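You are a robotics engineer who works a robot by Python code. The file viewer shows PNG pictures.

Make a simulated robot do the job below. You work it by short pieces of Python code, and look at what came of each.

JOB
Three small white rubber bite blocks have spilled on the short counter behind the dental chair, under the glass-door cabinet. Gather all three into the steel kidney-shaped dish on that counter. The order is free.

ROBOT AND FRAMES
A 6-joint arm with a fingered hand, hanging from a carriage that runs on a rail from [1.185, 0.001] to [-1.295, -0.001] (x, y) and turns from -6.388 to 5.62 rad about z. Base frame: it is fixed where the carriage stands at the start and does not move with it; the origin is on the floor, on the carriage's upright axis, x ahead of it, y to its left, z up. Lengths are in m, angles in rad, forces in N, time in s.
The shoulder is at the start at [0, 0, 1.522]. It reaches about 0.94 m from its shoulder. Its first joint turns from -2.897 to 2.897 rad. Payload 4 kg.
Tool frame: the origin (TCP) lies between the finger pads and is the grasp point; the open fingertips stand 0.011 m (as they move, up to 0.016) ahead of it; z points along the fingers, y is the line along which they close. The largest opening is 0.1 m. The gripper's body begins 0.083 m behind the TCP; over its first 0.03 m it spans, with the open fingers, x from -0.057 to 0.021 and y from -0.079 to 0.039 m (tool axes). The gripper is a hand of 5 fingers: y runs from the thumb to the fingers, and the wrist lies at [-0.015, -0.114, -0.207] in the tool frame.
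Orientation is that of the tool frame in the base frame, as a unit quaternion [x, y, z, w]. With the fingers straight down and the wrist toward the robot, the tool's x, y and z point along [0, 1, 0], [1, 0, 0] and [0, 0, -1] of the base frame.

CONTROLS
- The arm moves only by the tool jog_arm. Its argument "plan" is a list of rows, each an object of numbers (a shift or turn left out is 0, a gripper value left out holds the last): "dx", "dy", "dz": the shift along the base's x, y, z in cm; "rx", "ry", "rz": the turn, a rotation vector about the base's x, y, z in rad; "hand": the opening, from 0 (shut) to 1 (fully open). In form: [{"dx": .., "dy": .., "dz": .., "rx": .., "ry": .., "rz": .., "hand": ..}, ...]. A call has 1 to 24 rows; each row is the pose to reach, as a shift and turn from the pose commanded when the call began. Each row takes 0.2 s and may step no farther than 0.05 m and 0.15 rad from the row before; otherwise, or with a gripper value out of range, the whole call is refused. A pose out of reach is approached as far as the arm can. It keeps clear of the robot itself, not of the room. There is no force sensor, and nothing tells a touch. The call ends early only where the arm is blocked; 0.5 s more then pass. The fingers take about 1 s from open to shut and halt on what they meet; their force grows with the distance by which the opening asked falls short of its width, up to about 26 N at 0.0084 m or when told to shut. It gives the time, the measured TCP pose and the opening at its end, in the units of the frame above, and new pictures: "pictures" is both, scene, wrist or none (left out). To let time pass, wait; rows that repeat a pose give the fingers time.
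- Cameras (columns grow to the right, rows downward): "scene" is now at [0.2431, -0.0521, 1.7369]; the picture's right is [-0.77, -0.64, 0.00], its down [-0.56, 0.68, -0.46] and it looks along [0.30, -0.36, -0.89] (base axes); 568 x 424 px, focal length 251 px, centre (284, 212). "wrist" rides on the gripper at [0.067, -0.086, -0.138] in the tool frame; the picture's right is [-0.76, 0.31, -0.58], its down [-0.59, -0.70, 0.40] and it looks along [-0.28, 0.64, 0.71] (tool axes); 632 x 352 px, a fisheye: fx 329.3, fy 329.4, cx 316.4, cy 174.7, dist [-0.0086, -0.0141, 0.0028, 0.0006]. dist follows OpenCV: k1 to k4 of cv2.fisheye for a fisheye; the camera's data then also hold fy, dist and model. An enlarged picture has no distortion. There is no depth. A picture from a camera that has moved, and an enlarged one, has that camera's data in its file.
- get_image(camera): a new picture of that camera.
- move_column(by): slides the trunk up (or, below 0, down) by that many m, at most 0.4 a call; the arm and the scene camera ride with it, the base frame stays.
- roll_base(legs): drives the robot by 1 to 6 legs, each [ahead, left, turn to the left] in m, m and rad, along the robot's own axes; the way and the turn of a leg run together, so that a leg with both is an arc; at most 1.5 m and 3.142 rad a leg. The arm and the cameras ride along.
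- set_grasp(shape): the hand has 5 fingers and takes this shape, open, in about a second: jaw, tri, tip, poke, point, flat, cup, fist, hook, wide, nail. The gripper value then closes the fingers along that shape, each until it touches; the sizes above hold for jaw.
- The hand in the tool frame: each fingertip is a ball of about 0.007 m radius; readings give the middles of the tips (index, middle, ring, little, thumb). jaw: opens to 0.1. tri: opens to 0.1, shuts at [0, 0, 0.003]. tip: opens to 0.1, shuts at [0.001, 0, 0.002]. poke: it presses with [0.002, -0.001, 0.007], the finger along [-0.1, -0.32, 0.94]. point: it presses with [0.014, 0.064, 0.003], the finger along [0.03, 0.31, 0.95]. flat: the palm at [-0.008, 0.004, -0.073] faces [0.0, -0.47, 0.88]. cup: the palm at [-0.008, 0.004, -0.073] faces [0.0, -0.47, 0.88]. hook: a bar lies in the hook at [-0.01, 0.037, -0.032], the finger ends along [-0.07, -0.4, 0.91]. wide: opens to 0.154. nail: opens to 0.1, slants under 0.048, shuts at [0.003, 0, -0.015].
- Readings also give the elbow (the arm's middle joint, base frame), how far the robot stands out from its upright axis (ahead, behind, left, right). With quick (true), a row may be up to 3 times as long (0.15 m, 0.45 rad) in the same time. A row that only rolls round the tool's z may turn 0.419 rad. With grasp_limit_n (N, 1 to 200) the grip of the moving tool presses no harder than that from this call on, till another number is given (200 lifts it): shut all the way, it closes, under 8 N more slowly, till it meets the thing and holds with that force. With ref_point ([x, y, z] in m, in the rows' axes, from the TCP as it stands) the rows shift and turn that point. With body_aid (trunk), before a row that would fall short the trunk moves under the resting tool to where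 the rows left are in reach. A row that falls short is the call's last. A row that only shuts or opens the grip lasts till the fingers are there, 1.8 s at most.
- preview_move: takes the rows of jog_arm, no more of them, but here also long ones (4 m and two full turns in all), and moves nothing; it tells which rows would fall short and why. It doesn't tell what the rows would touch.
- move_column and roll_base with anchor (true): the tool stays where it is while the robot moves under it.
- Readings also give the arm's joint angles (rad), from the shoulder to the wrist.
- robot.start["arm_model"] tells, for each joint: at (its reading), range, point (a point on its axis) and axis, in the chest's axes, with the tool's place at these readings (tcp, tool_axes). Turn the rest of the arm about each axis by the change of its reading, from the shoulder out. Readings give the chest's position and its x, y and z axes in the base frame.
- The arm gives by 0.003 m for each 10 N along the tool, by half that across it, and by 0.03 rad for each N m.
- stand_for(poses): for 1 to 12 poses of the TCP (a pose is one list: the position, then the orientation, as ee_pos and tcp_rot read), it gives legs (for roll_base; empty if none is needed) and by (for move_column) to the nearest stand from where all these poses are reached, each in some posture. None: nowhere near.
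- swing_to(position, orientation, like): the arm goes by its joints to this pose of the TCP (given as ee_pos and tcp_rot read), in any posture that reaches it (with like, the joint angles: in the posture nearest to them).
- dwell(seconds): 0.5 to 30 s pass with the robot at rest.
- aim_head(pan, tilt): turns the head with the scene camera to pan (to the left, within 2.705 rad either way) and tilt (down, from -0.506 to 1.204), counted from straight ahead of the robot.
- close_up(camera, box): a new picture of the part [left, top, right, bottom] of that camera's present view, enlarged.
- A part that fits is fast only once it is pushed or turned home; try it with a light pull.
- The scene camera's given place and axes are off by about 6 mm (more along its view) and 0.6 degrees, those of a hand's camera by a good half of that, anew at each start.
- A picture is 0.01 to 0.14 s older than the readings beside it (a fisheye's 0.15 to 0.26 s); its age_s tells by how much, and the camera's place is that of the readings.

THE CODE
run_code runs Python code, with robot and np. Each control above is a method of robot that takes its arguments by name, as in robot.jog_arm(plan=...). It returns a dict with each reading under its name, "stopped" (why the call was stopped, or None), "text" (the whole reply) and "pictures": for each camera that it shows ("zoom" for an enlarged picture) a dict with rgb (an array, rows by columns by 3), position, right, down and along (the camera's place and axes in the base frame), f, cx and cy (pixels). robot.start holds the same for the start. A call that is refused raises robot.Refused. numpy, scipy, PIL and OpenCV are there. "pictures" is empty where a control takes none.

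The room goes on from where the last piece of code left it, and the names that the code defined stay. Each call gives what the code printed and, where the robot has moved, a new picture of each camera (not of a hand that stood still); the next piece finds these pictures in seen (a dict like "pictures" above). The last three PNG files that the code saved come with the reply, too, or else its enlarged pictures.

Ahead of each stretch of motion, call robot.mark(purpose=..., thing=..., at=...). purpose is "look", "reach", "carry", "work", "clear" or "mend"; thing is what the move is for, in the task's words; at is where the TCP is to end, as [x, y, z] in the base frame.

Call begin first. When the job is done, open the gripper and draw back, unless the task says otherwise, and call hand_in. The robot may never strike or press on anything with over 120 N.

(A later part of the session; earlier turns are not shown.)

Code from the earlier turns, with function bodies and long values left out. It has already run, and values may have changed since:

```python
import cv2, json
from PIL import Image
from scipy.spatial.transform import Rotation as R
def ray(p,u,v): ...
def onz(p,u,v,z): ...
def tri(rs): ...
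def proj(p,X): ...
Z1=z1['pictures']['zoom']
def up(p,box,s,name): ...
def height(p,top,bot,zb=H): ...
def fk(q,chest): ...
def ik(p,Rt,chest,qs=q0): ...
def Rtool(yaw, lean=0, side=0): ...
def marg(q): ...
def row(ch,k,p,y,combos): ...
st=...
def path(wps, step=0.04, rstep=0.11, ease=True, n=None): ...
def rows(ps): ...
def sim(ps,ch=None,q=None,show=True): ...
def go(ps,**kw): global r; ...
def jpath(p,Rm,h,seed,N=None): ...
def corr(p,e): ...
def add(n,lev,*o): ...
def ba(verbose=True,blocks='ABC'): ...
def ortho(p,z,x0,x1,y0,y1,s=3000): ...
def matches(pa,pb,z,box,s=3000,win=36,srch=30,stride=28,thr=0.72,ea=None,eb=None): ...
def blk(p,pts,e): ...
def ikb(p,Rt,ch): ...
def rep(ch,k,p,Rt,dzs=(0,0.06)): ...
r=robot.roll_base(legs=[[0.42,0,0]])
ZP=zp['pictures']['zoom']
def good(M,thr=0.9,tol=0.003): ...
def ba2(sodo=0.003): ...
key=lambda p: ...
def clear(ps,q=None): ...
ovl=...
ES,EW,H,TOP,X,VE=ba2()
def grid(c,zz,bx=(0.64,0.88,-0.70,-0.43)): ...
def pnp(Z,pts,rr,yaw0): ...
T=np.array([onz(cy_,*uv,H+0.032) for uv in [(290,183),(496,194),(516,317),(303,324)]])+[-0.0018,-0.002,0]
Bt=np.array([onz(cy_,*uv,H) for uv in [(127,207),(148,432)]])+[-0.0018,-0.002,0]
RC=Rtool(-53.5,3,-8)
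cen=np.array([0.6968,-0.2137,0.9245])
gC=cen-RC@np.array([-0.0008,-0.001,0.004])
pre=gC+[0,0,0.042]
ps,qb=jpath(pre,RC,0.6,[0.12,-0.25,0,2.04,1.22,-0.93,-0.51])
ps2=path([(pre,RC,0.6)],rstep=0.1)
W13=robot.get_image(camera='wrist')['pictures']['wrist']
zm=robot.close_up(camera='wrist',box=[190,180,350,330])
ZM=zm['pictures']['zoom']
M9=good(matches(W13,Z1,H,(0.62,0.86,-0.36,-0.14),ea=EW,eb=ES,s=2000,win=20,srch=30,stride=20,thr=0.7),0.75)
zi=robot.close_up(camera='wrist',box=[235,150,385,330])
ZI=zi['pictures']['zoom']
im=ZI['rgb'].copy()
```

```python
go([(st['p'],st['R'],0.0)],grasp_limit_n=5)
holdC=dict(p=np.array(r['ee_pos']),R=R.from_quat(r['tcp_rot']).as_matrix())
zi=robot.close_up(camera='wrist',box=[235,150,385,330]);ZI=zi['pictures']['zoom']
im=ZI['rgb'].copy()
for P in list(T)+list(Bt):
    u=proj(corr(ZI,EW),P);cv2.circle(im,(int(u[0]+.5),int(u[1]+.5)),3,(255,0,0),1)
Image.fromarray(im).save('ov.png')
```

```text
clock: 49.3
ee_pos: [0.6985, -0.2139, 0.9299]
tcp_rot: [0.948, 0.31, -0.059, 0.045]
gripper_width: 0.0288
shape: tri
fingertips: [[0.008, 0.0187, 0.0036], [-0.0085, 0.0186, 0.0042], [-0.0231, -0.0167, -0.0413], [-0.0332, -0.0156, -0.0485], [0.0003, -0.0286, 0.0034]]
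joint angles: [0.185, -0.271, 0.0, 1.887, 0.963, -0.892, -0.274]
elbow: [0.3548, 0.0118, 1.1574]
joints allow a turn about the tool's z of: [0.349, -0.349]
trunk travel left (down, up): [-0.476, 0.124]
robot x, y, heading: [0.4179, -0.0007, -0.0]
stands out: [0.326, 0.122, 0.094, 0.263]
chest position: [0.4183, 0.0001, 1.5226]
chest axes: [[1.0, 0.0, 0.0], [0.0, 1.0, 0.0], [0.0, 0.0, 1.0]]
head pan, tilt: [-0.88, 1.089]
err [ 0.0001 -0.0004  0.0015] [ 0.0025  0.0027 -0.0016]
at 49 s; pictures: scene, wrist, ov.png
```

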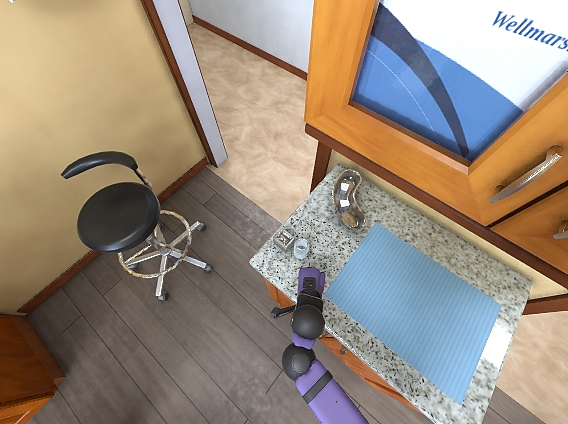

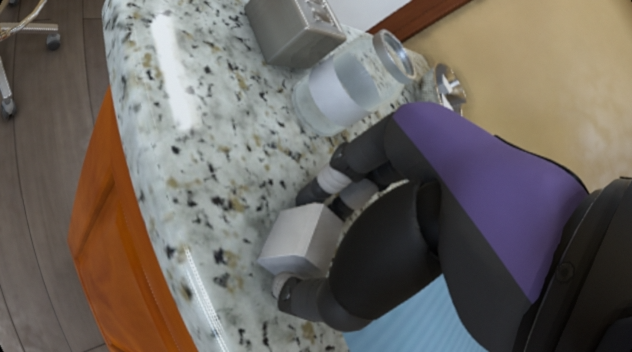

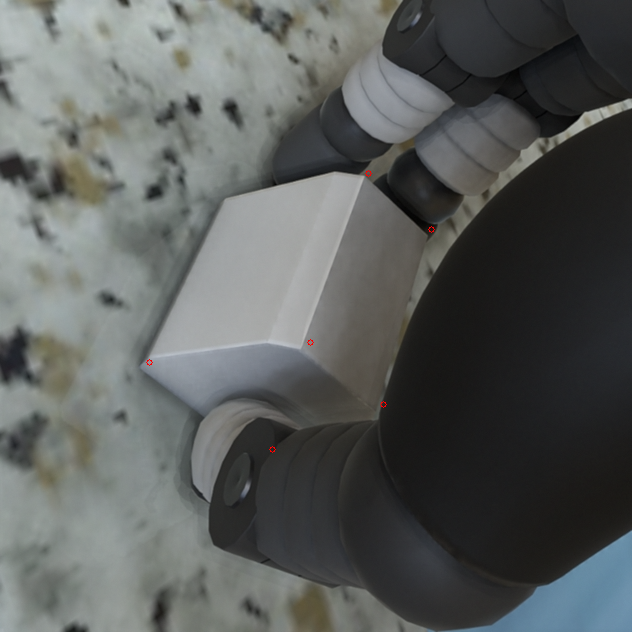

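```python
RD1=Rtool(-24,4,-14)
cC=np.array([0.0,-0.004,0.004]);tgt=np.array([0.720,-0.503,0])
D1=np.r_[(tgt-RD1@cC)[:2],0.934];print(D1)
robot.mark(purpose='carry',thing='third bite block to the kidney dish',at=D1.tolist())
p0=st['p'].copy()
go([(p0+[0,0,0.004],RC,0),(p0+[0,0,0.011],RC,0),(p0+[-0.002,-0.002,0.019],RC,0),(p0+[-0.006,-0.007,0.027],RC,0)])
zi=robot.close_up(camera='wrist',box=[235,150,385,330]);ZI=zi['pictures']['zoom']
```

```text
[ 0.7238 -0.5036  0.934 ]
clock: 50.6
ee_pos: [0.6917, -0.2213, 0.9567]
tcp_rot: [0.948, 0.311, -0.059, 0.044]
gripper_width: 0.0248
shape: tri
fingertips: [[0.0083, 0.0165, 0.004], [-0.0082, 0.0169, 0.0046], [-0.0227, -0.0193, -0.0508], [-0.0301, -0.017, -0.0599], [-0.0002, -0.0277, 0.0026]]
joint angles: [0.208, -0.267, 0.0, 1.977, 1.044, -0.946, -0.403]
elbow: [0.3591, 0.0134, 1.1565]
joints allow a turn about the tool's z of: [0.175, -0.175]
trunk travel left (down, up): [-0.476, 0.124]
robot x, y, heading: [0.4179, -0.0007, -0.0]
stands out: [0.32, 0.126, 0.094, 0.27]
chest position: [0.4183, 0.0001, 1.5226]
chest axes: [[1.0, 0.0, 0.0], [0.0, 1.0, 0.0], [0.0, 0.0, 1.0]]
head pan, tilt: [-0.88, 1.089]
err [-0.0007 -0.0008  0.0013] [0.0045 0.0034 0.0002]
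at 51 s; pictures: scene, wrist, 130_zoom.png
```

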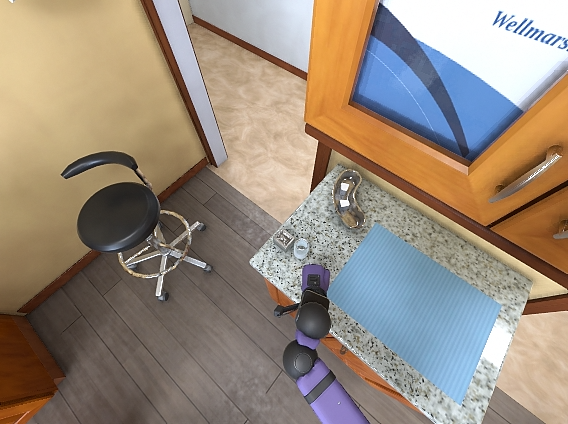

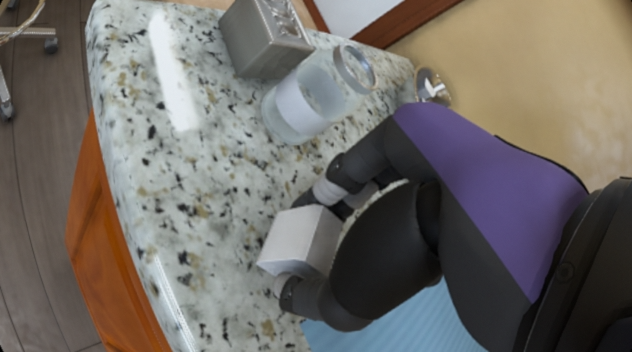

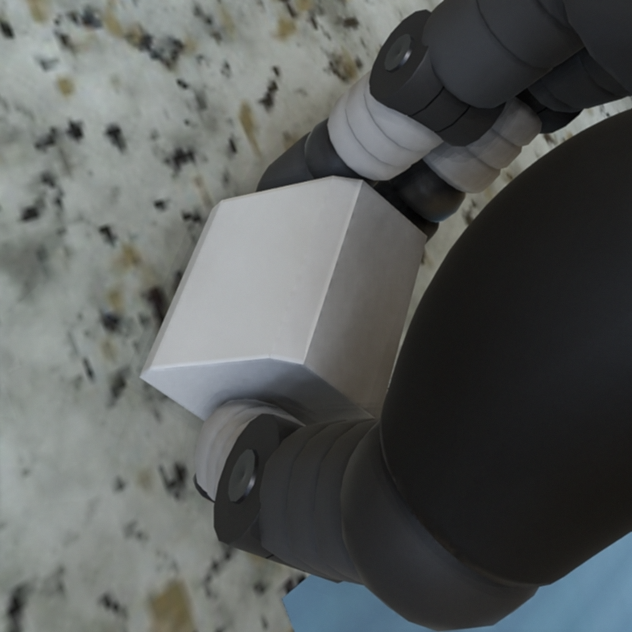

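```python
cC=np.array([0.0,-0.0055,0.004]);D1=np.r_[(tgt-RD1@cC)[:2],0.934];print(D1)
ps=path([(np.array([0.678,-0.28,0.988]),Rtool(-49,3,-9),0),(np.array([0.695,-0.41,1.0]),Rtool(-34,4,-12),0),(D1+[0,0.001,0.056],RD1,0)],step=0.034)
q=sim(ps);sim([(D1,RD1,0)],q=q);print('cabinet clearance',clear(ps+[(D1,RD1,0)]))
pv=robot.preview_move(plan=rows(ps+[(D1+[0,0,0.025],RD1,0),(D1,RD1,0)]))['text'];print(pv)
if pv.startswith('every'):
    robot.mark(purpose='carry',thing='third bite block to the kidney dish',at=D1.tolist())
    go(ps)
    zr=robot.close_up(camera='wrist',box=[150,120,400,352]);ZR=zr['pictures']['zoom'];ovl(ZR,EW)
```

```text
[ 0.7252 -0.5042  0.934 ]
[ 0.687 -0.236  0.966] 0.0 e0.000 [ 0.29 -0.27  2.01  0.98 -0.97 -0.44] elb [0.36 0.02 1.16] [ 0.6  -0.05  1.16] [ 0.62 -0.13  1.17]
[ 0.681 -0.253  0.978] 0.0 e0.000 [ 0.39 -0.27  2.04  0.88 -1.   -0.47] elb [0.36 0.02 1.15] [ 0.59 -0.07  1.17] [ 0.62 -0.15  1.18]
[ 0.678 -0.276  0.987] 0.0 e0.000 [ 0.53 -0.26  2.06  0.71 -1.05 -0.47] elb [0.37 0.03 1.15] [ 0.59 -0.1   1.17] [ 0.61 -0.17  1.19]
[ 0.679 -0.305  0.992] 0.0 e0.000 [ 0.7  -0.23  2.04  0.45 -1.08 -0.41] elb [0.38 0.03 1.15] [ 0.58 -0.13  1.18] [ 0.61 -0.2   1.19]
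[ 0.683 -0.34   0.996] 0.0 e0.000 [ 0.88 -0.16  1.99  0.11 -1.09 -0.31] elb [0.4  0.02 1.15] [ 0.56 -0.18  1.18] [ 0.6  -0.24  1.2 ]
[ 0.689 -0.377  0.999] 0.0 e0.000 [ 1.03 -0.07  1.9  -0.2  -1.09 -0.22] elb [ 0.42 -0.01  1.15] [ 0.55 -0.22  1.18] [ 0.6  -0.28  1.2 ]
[ 0.695 -0.412  1.   ] 0.0 e0.000 [ 1.12  0.02  1.8  -0.41 -1.07 -0.17] elb [ 0.44 -0.04  1.15] [ 0.55 -0.27  1.18] [ 0.6  -0.32  1.2 ]
[ 0.703 -0.442  0.999] 0.0 e0.000 [ 1.17  0.11  1.69 -0.51 -1.04 -0.16] elb [ 0.45 -0.07  1.16] [ 0.55 -0.3   1.18] [ 0.61 -0.35  1.2 ]
[ 0.711 -0.466  0.996] 0.0 e0.000 [ 1.19  0.19  1.59 -0.56 -1.   -0.18] elb [ 0.46 -0.1   1.16] [ 0.55 -0.33  1.18] [ 0.61 -0.38  1.19]
[ 0.718 -0.486  0.993] 0.0 e0.000 [ 1.2   0.25  1.49 -0.58 -0.97 -0.21] elb [ 0.46 -0.12  1.17] [ 0.55 -0.36  1.18] [ 0.62 -0.4   1.19]
[ 0.725 -0.503  0.99 ] 0.0 e0.000 [ 1.21  0.3   1.4  -0.59 -0.94 -0.25] elb [ 0.47 -0.14  1.18] [ 0.56 -0.37  1.18] [ 0.62 -0.42  1.19]
[ 0.725 -0.504  0.934] 0 e0.000 [ 1.19  0.31  1.22 -0.47 -0.78 -0.39] elb [ 0.47 -0.14  1.18] [ 0.56 -0.37  1.13] [ 0.62 -0.42  1.13]
cabinet clearance 0.08195302917428773
every row is in reach
fingertips at the last pose, as now bent (base frame): [[0.743, -0.504, 0.93], [0.737, -0.52, 0.934], [0.7, -0.505, 0.989], [0.699, -0.511, 1.0], [0.699, -0.494, 0.93]]
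clock: 53.3
ee_pos: [0.725, -0.5043, 0.9917]
tcp_rot: [0.833, 0.539, -0.082, 0.091]
gripper_width: 0.0247
shape: tri
fingertips: [[0.0083, 0.0165, 0.004], [-0.0082, 0.0169, 0.0046], [-0.0234, -0.0192, -0.052], [-0.0313, -0.0168, -0.0606], [0.0008, -0.0268, 0.0029]]
joint angles: [1.215, 0.312, 0.0, 1.396, -0.606, -0.946, -0.241]
elbow: [0.4698, -0.1406, 1.1836]
joints allow a turn about the tool's z of: [1.92, -1.222]
trunk travel left (down, up): [-0.476, 0.124]
robot x, y, heading: [0.4179, -0.0007, -0.0]
stands out: [0.355, 0.094, 0.094, 0.548]
chest position: [0.4183, 0.0002, 1.5226]
chest axes: [[1.0, 0.0, 0.0], [0.0, 1.0, 0.0002], [0.0, -0.0002, 1.0]]
head pan, tilt: [-0.88, 1.089]
err [-0.0002 -0.0011  0.0017] [0.0088 0.0032 0.0047]
at 53 s; pictures: scene, wrist, ov.png
```

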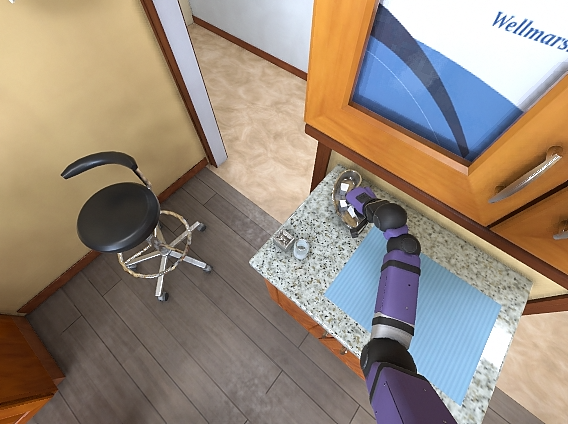

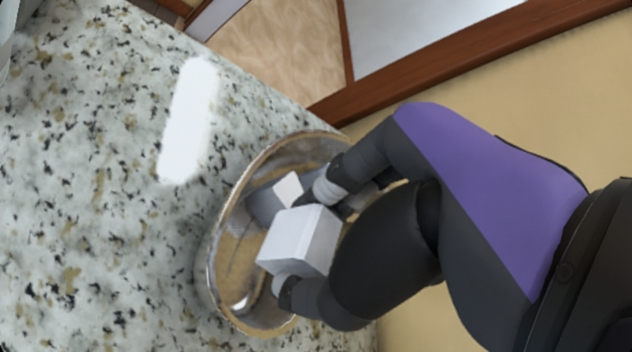

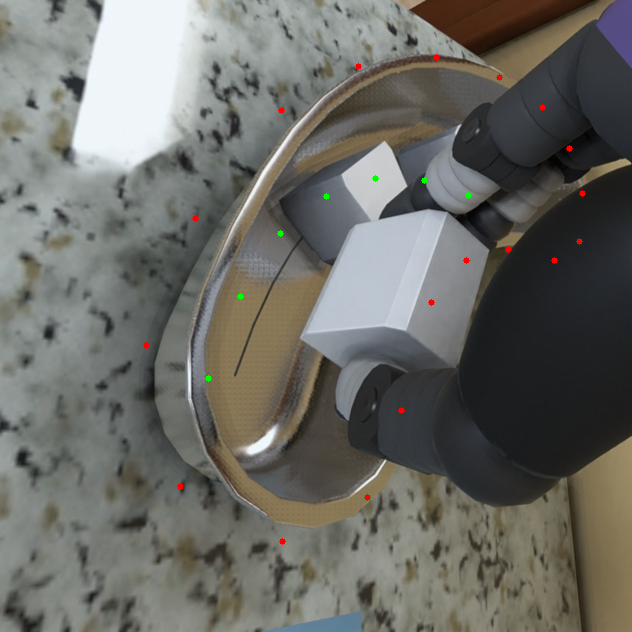

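```python
W14=seen['wrist']
M9=good(matches(W14,ZP,H,(0.66,0.90,-0.56,-0.36),ea=EW,eb=VE[('s',key(ZP))],s=2000,win=18,srch=30,stride=16,thr=0.7),0.8)
for m in M9[::max(1,len(M9)//6)]: print(np.round(m[0][:2],3),np.round((m[1]-m[0])[:2]*1000,1),round(m[4],2))
print('line end',onz(corr(ZR,EW),235,376,H+0.004))
zx=robot.close_up(camera='scene',box=[320,160,420,250])
```

```text
[ 0.772 -0.384] [-1.5  8. ] 0.99
[ 0.844 -0.4  ] [-1.   6.5] 0.97
[ 0.868 -0.416] [-1.  6.] 0.98
[ 0.86  -0.432] [-1.5  6.5] 0.98
[ 0.756 -0.464] [-2.5  8. ] 0.91
[ 0.82  -0.496] [-3.   6.5] 0.99
[ 0.836 -0.536] [-3.   5.5] 0.89
line end [ 0.7111 -0.5071  0.9139]
at 53 s; pictures: 136_zoom.png
```

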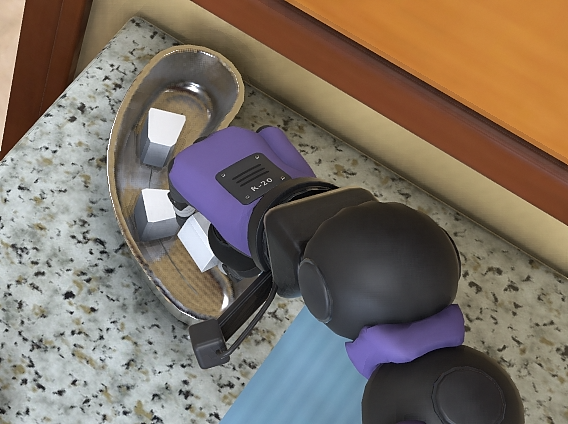

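```python
D1=np.array([0.7248,-0.504,0.9347])
go(path([(D1,RD1,0)],step=0.016))
zi=robot.close_up(camera='wrist',box=[200,120,420,340]);ZI=zi['pictures']['zoom'];ovl(ZI,EW)
```

```text
clock: 54.5
ee_pos: [0.726, -0.5055, 0.9359]
tcp_rot: [0.834, 0.537, -0.083, 0.092]
gripper_width: 0.0247
shape: tri
fingertips: [[0.0083, 0.0165, 0.004], [-0.0082, 0.0169, 0.0046], [-0.0234, -0.0192, -0.052], [-0.0313, -0.0168, -0.0606], [-0.0006, -0.0273, 0.0028]]
joint angles: [1.197, 0.312, 0.0, 1.223, -0.48, -0.794, -0.382]
elbow: [0.474, -0.1418, 1.1813]
joints allow a turn about the tool's z of: [1.745, -0.873]
trunk travel left (down, up): [-0.476, 0.124]
robot x, y, heading: [0.4179, -0.0007, -0.0]
stands out: [0.355, 0.094, 0.094, 0.549]
chest position: [0.4183, 0.0001, 1.5226]
chest axes: [[1.0, 0.0, 0.0], [0.0, 1.0, 0.0], [0.0, 0.0, 1.0]]
head pan, tilt: [-0.88, 1.089]
err [ 0.0012 -0.0015  0.0012] [0.006  0.0033 0.0003]
at 55 s; pictures: scene, wrist, ov.png
```

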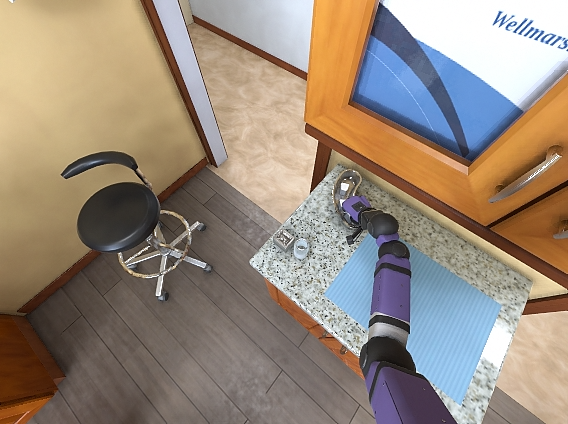

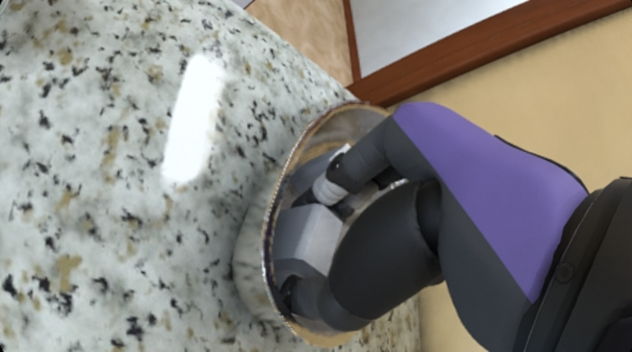

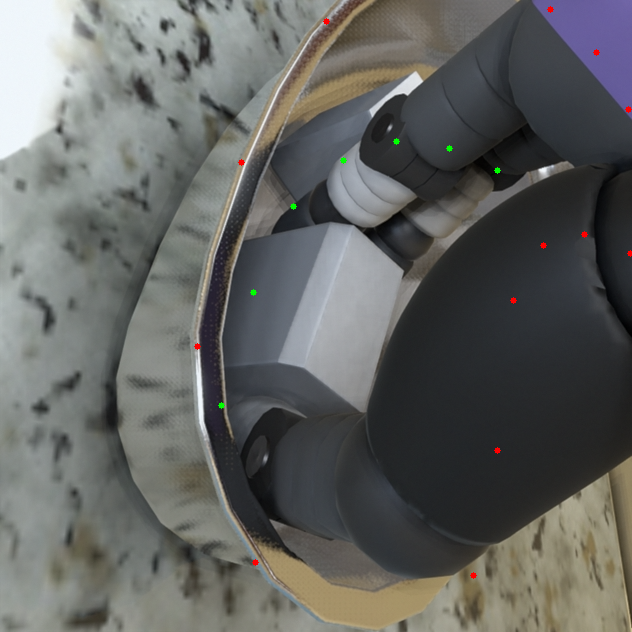

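```python
p0=st['p'].copy();yb=np.r_[RD1[:2,1],0]
end=np.array([0.655,-0.26,1.05]);Rend=Rtool(-22,4,-12)
first=[(p0-0.003*yb,RD1,0.38),(p0-0.004*yb,RD1,0.44),(p0-0.004*yb+[0,0,0.004],RD1,0.44),(p0-0.004*yb+[0,0,0.016],RD1,0.44),(p0-0.004*yb+[0,0,0.036],RD1,0.44)]
sv=dict(st);st['p'],st['h']=first[-1][0],0.44
rest=path([(p0-0.006*yb+[0,0.004,0.064],RD1,0.46),(np.array([0.69,-0.40,1.02]),RD1,0.75),(end,Rend,1.0)],step=0.036)
st.update(sv);ps=first+rest
sim(ps);print('cabinet clearance',clear(ps));pv=robot.preview_move(plan=rows(ps))['text'];print(pv)
if pv.startswith('every'):
    robot.mark(purpose='clear',thing='third bite block and the kidney dish',at=end.tolist())
    go(ps)
    zv=robot.close_up(camera='scene',box=[310,160,390,238]);ZV=zv['pictures']['zoom']
    zq2=robot.close_up(camera='scene',box=[240,160,540,424])
    cv_=corr(ZV,VE[('s',key(ZP))])
    Image.fromarray(np.hstack([grid(corr(ZP,VE[('s',key(ZP))]),H+0.043),grid(cv_,H+0.043)])).save('ov.png');Image.fromarray(ZV['rgb']).save('zv.png');Image.fromarray(zq2['pictures']['zoom']['rgb']).save('zq.png')
```

```text
[ 0.722 -0.503  0.935] 0.38 e0.000 [ 1.2   0.3   1.24 -0.48 -0.79 -0.38] elb [ 0.47 -0.14  1.18] [ 0.56 -0.37  1.13] [ 0.62 -0.42  1.13]
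[ 0.721 -0.502  0.935] 0.44 e0.000 [ 1.2   0.3   1.24 -0.48 -0.79 -0.38] elb [ 0.47 -0.13  1.18] [ 0.56 -0.37  1.13] [ 0.62 -0.42  1.13]
[ 0.721 -0.502  0.939] 0.44 e0.000 [ 1.2   0.3   1.26 -0.49 -0.8  -0.37] elb [ 0.47 -0.13  1.18] [ 0.56 -0.37  1.14] [ 0.62 -0.42  1.13]
[ 0.721 -0.502  0.951] 0.44 e0.000 [ 1.21  0.29  1.3  -0.51 -0.84 -0.35] elb [ 0.47 -0.13  1.18] [ 0.56 -0.37  1.15] [ 0.62 -0.42  1.15]
[ 0.721 -0.502  0.971] 0.44 e0.000 [ 1.21  0.29  1.36 -0.55 -0.89 -0.3 ] elb [ 0.47 -0.13  1.18] [ 0.56 -0.37  1.16] [ 0.62 -0.42  1.17]
[ 0.72  -0.499  0.994] 0.45 e0.000 [ 1.22  0.29  1.44 -0.62 -0.95 -0.23] elb [ 0.47 -0.13  1.18] [ 0.55 -0.37  1.18] [ 0.62 -0.41  1.19]
[ 0.716 -0.489  1.005] 0.49 e0.000 [ 1.23  0.27  1.51 -0.67 -0.99 -0.18] elb [ 0.46 -0.13  1.17] [ 0.55 -0.36  1.19] [ 0.61 -0.4   1.2 ]
[ 0.707 -0.459  1.012] 0.59 e0.000 [ 1.23  0.19  1.64 -0.73 -1.03 -0.11] elb [ 0.45 -0.1   1.17] [ 0.54 -0.34  1.19] [ 0.6  -0.37  1.21]
[ 0.694 -0.414  1.018] 0.72 e0.000 [ 1.24  0.08  1.8  -0.8  -1.07 -0.03] elb [ 0.44 -0.06  1.16] [ 0.52 -0.3   1.2 ] [ 0.59 -0.33  1.21]
[ 0.683 -0.373  1.026] 0.81 e0.000 [ 1.25 -0.01  1.95 -0.89 -1.1   0.06] elb [ 0.43 -0.03  1.15] [ 0.51 -0.26  1.2 ] [ 0.58 -0.29  1.22]
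[ 0.673 -0.336  1.034] 0.88 e0.000 [ 1.26 -0.09  2.06 -1.   -1.12  0.16] elb [ 0.42 -0.    1.15] [ 0.49 -0.24  1.21] [ 0.57 -0.25  1.23]
[ 0.665 -0.305  1.04 ] 0.94 e0.000 [ 1.28 -0.14  2.15 -1.12 -1.12  0.27] elb [0.41 0.02 1.15] [ 0.48 -0.22  1.22] [ 0.56 -0.23  1.24]
[ 0.66  -0.28   1.046] 0.98 e0.000 [ 1.29 -0.18  2.22 -1.22 -1.12  0.36] elb [0.41 0.03 1.15] [ 0.48 -0.2   1.23] [ 0.55 -0.2   1.24]
[ 0.655 -0.26   1.05 ] 1.0 e0.000 [ 1.31 -0.22  2.28 -1.3  -1.12  0.43] elb [0.41 0.04 1.15] [ 0.47 -0.19  1.24] [ 0.55 -0.19  1.25]
cabinet clearance 0.06738294628930339
every row is in reach
fingertips at the last pose, as now bent (base frame): [[0.673, -0.259, 1.046], [0.667, -0.275, 1.05], [0.629, -0.263, 1.105], [0.628, -0.269, 1.116], [0.629, -0.251, 1.047]]
clock: 59.3
ee_pos: [0.656, -0.2597, 1.0516]
tcp_rot: [0.825, 0.554, -0.068, 0.084]
gripper_width: 0.0993
shape: tri
fingertips: [[0.009, 0.0555, -0.0001], [-0.0083, 0.0567, 0.0041], [-0.023, -0.017, -0.0406], [-0.0331, -0.0154, -0.0492], [-0.0005, -0.058, 0.0034]]
joint angles: [1.314, -0.204, 0.0, 2.279, -1.346, -1.121, 0.466]
elbow: [0.4086, 0.0371, 1.1517]
joints allow a turn about the tool's z of: [0.0, 0.0]
trunk travel left (down, up): [-0.476, 0.124]
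robot x, y, heading: [0.4179, -0.0007, -0.0]
stands out: [0.313, 0.094, 0.115, 0.31]
chest position: [0.4184, -0.0001, 1.5226]
chest axes: [[1.0, 0.0, 0.0], [0.0, 1.0, -0.0003], [0.0, 0.0003, 1.0]]
head pan, tilt: [-0.88, 1.089]
err [0.001  0.0003 0.0016] [0.0044 0.0052 0.0026]
at 59 s; pictures: scene, wrist, ov.png, zv.png, zq.png
```

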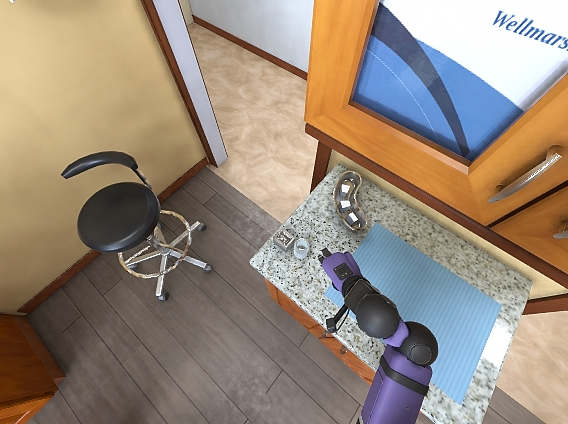

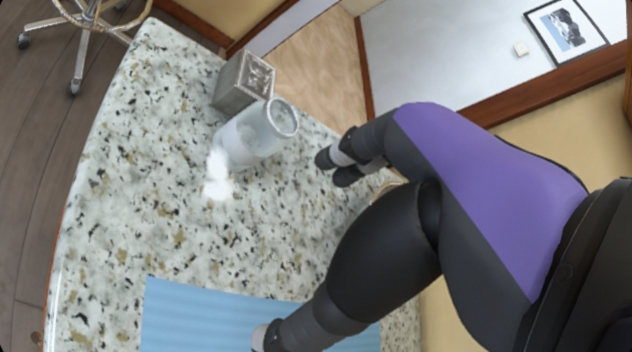

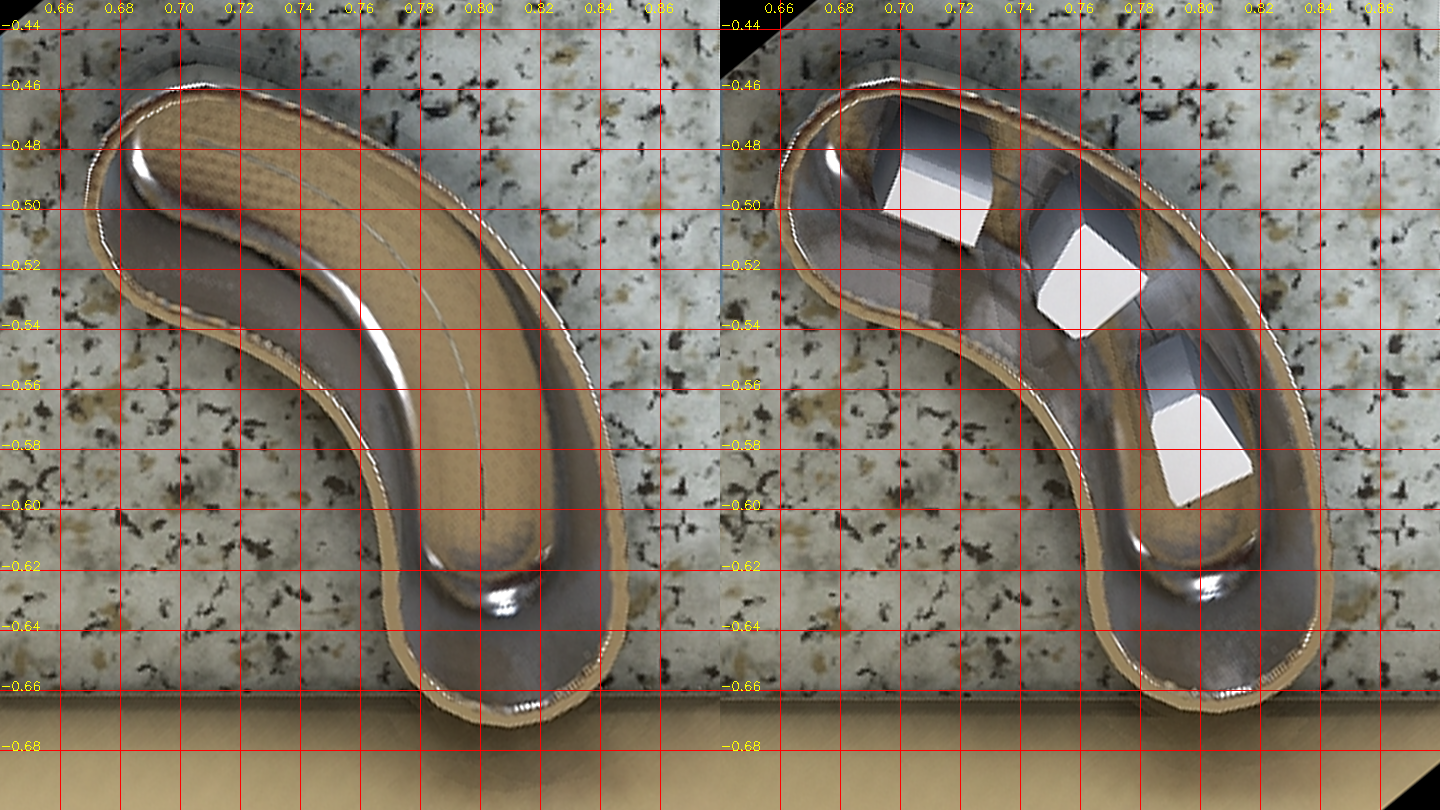

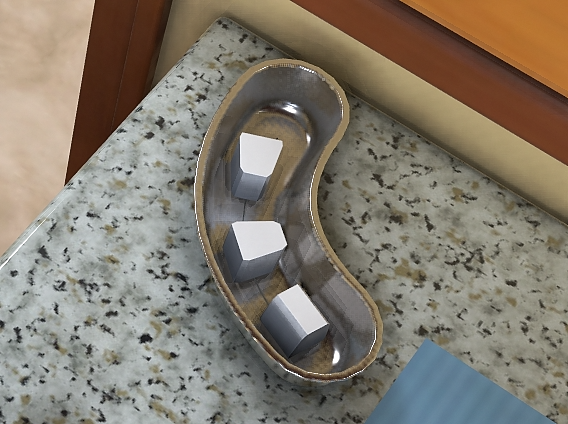

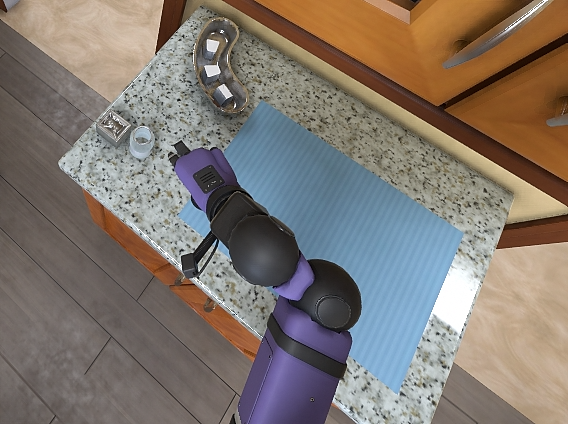

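Request:
hand_in()

```text
Handed in.
```

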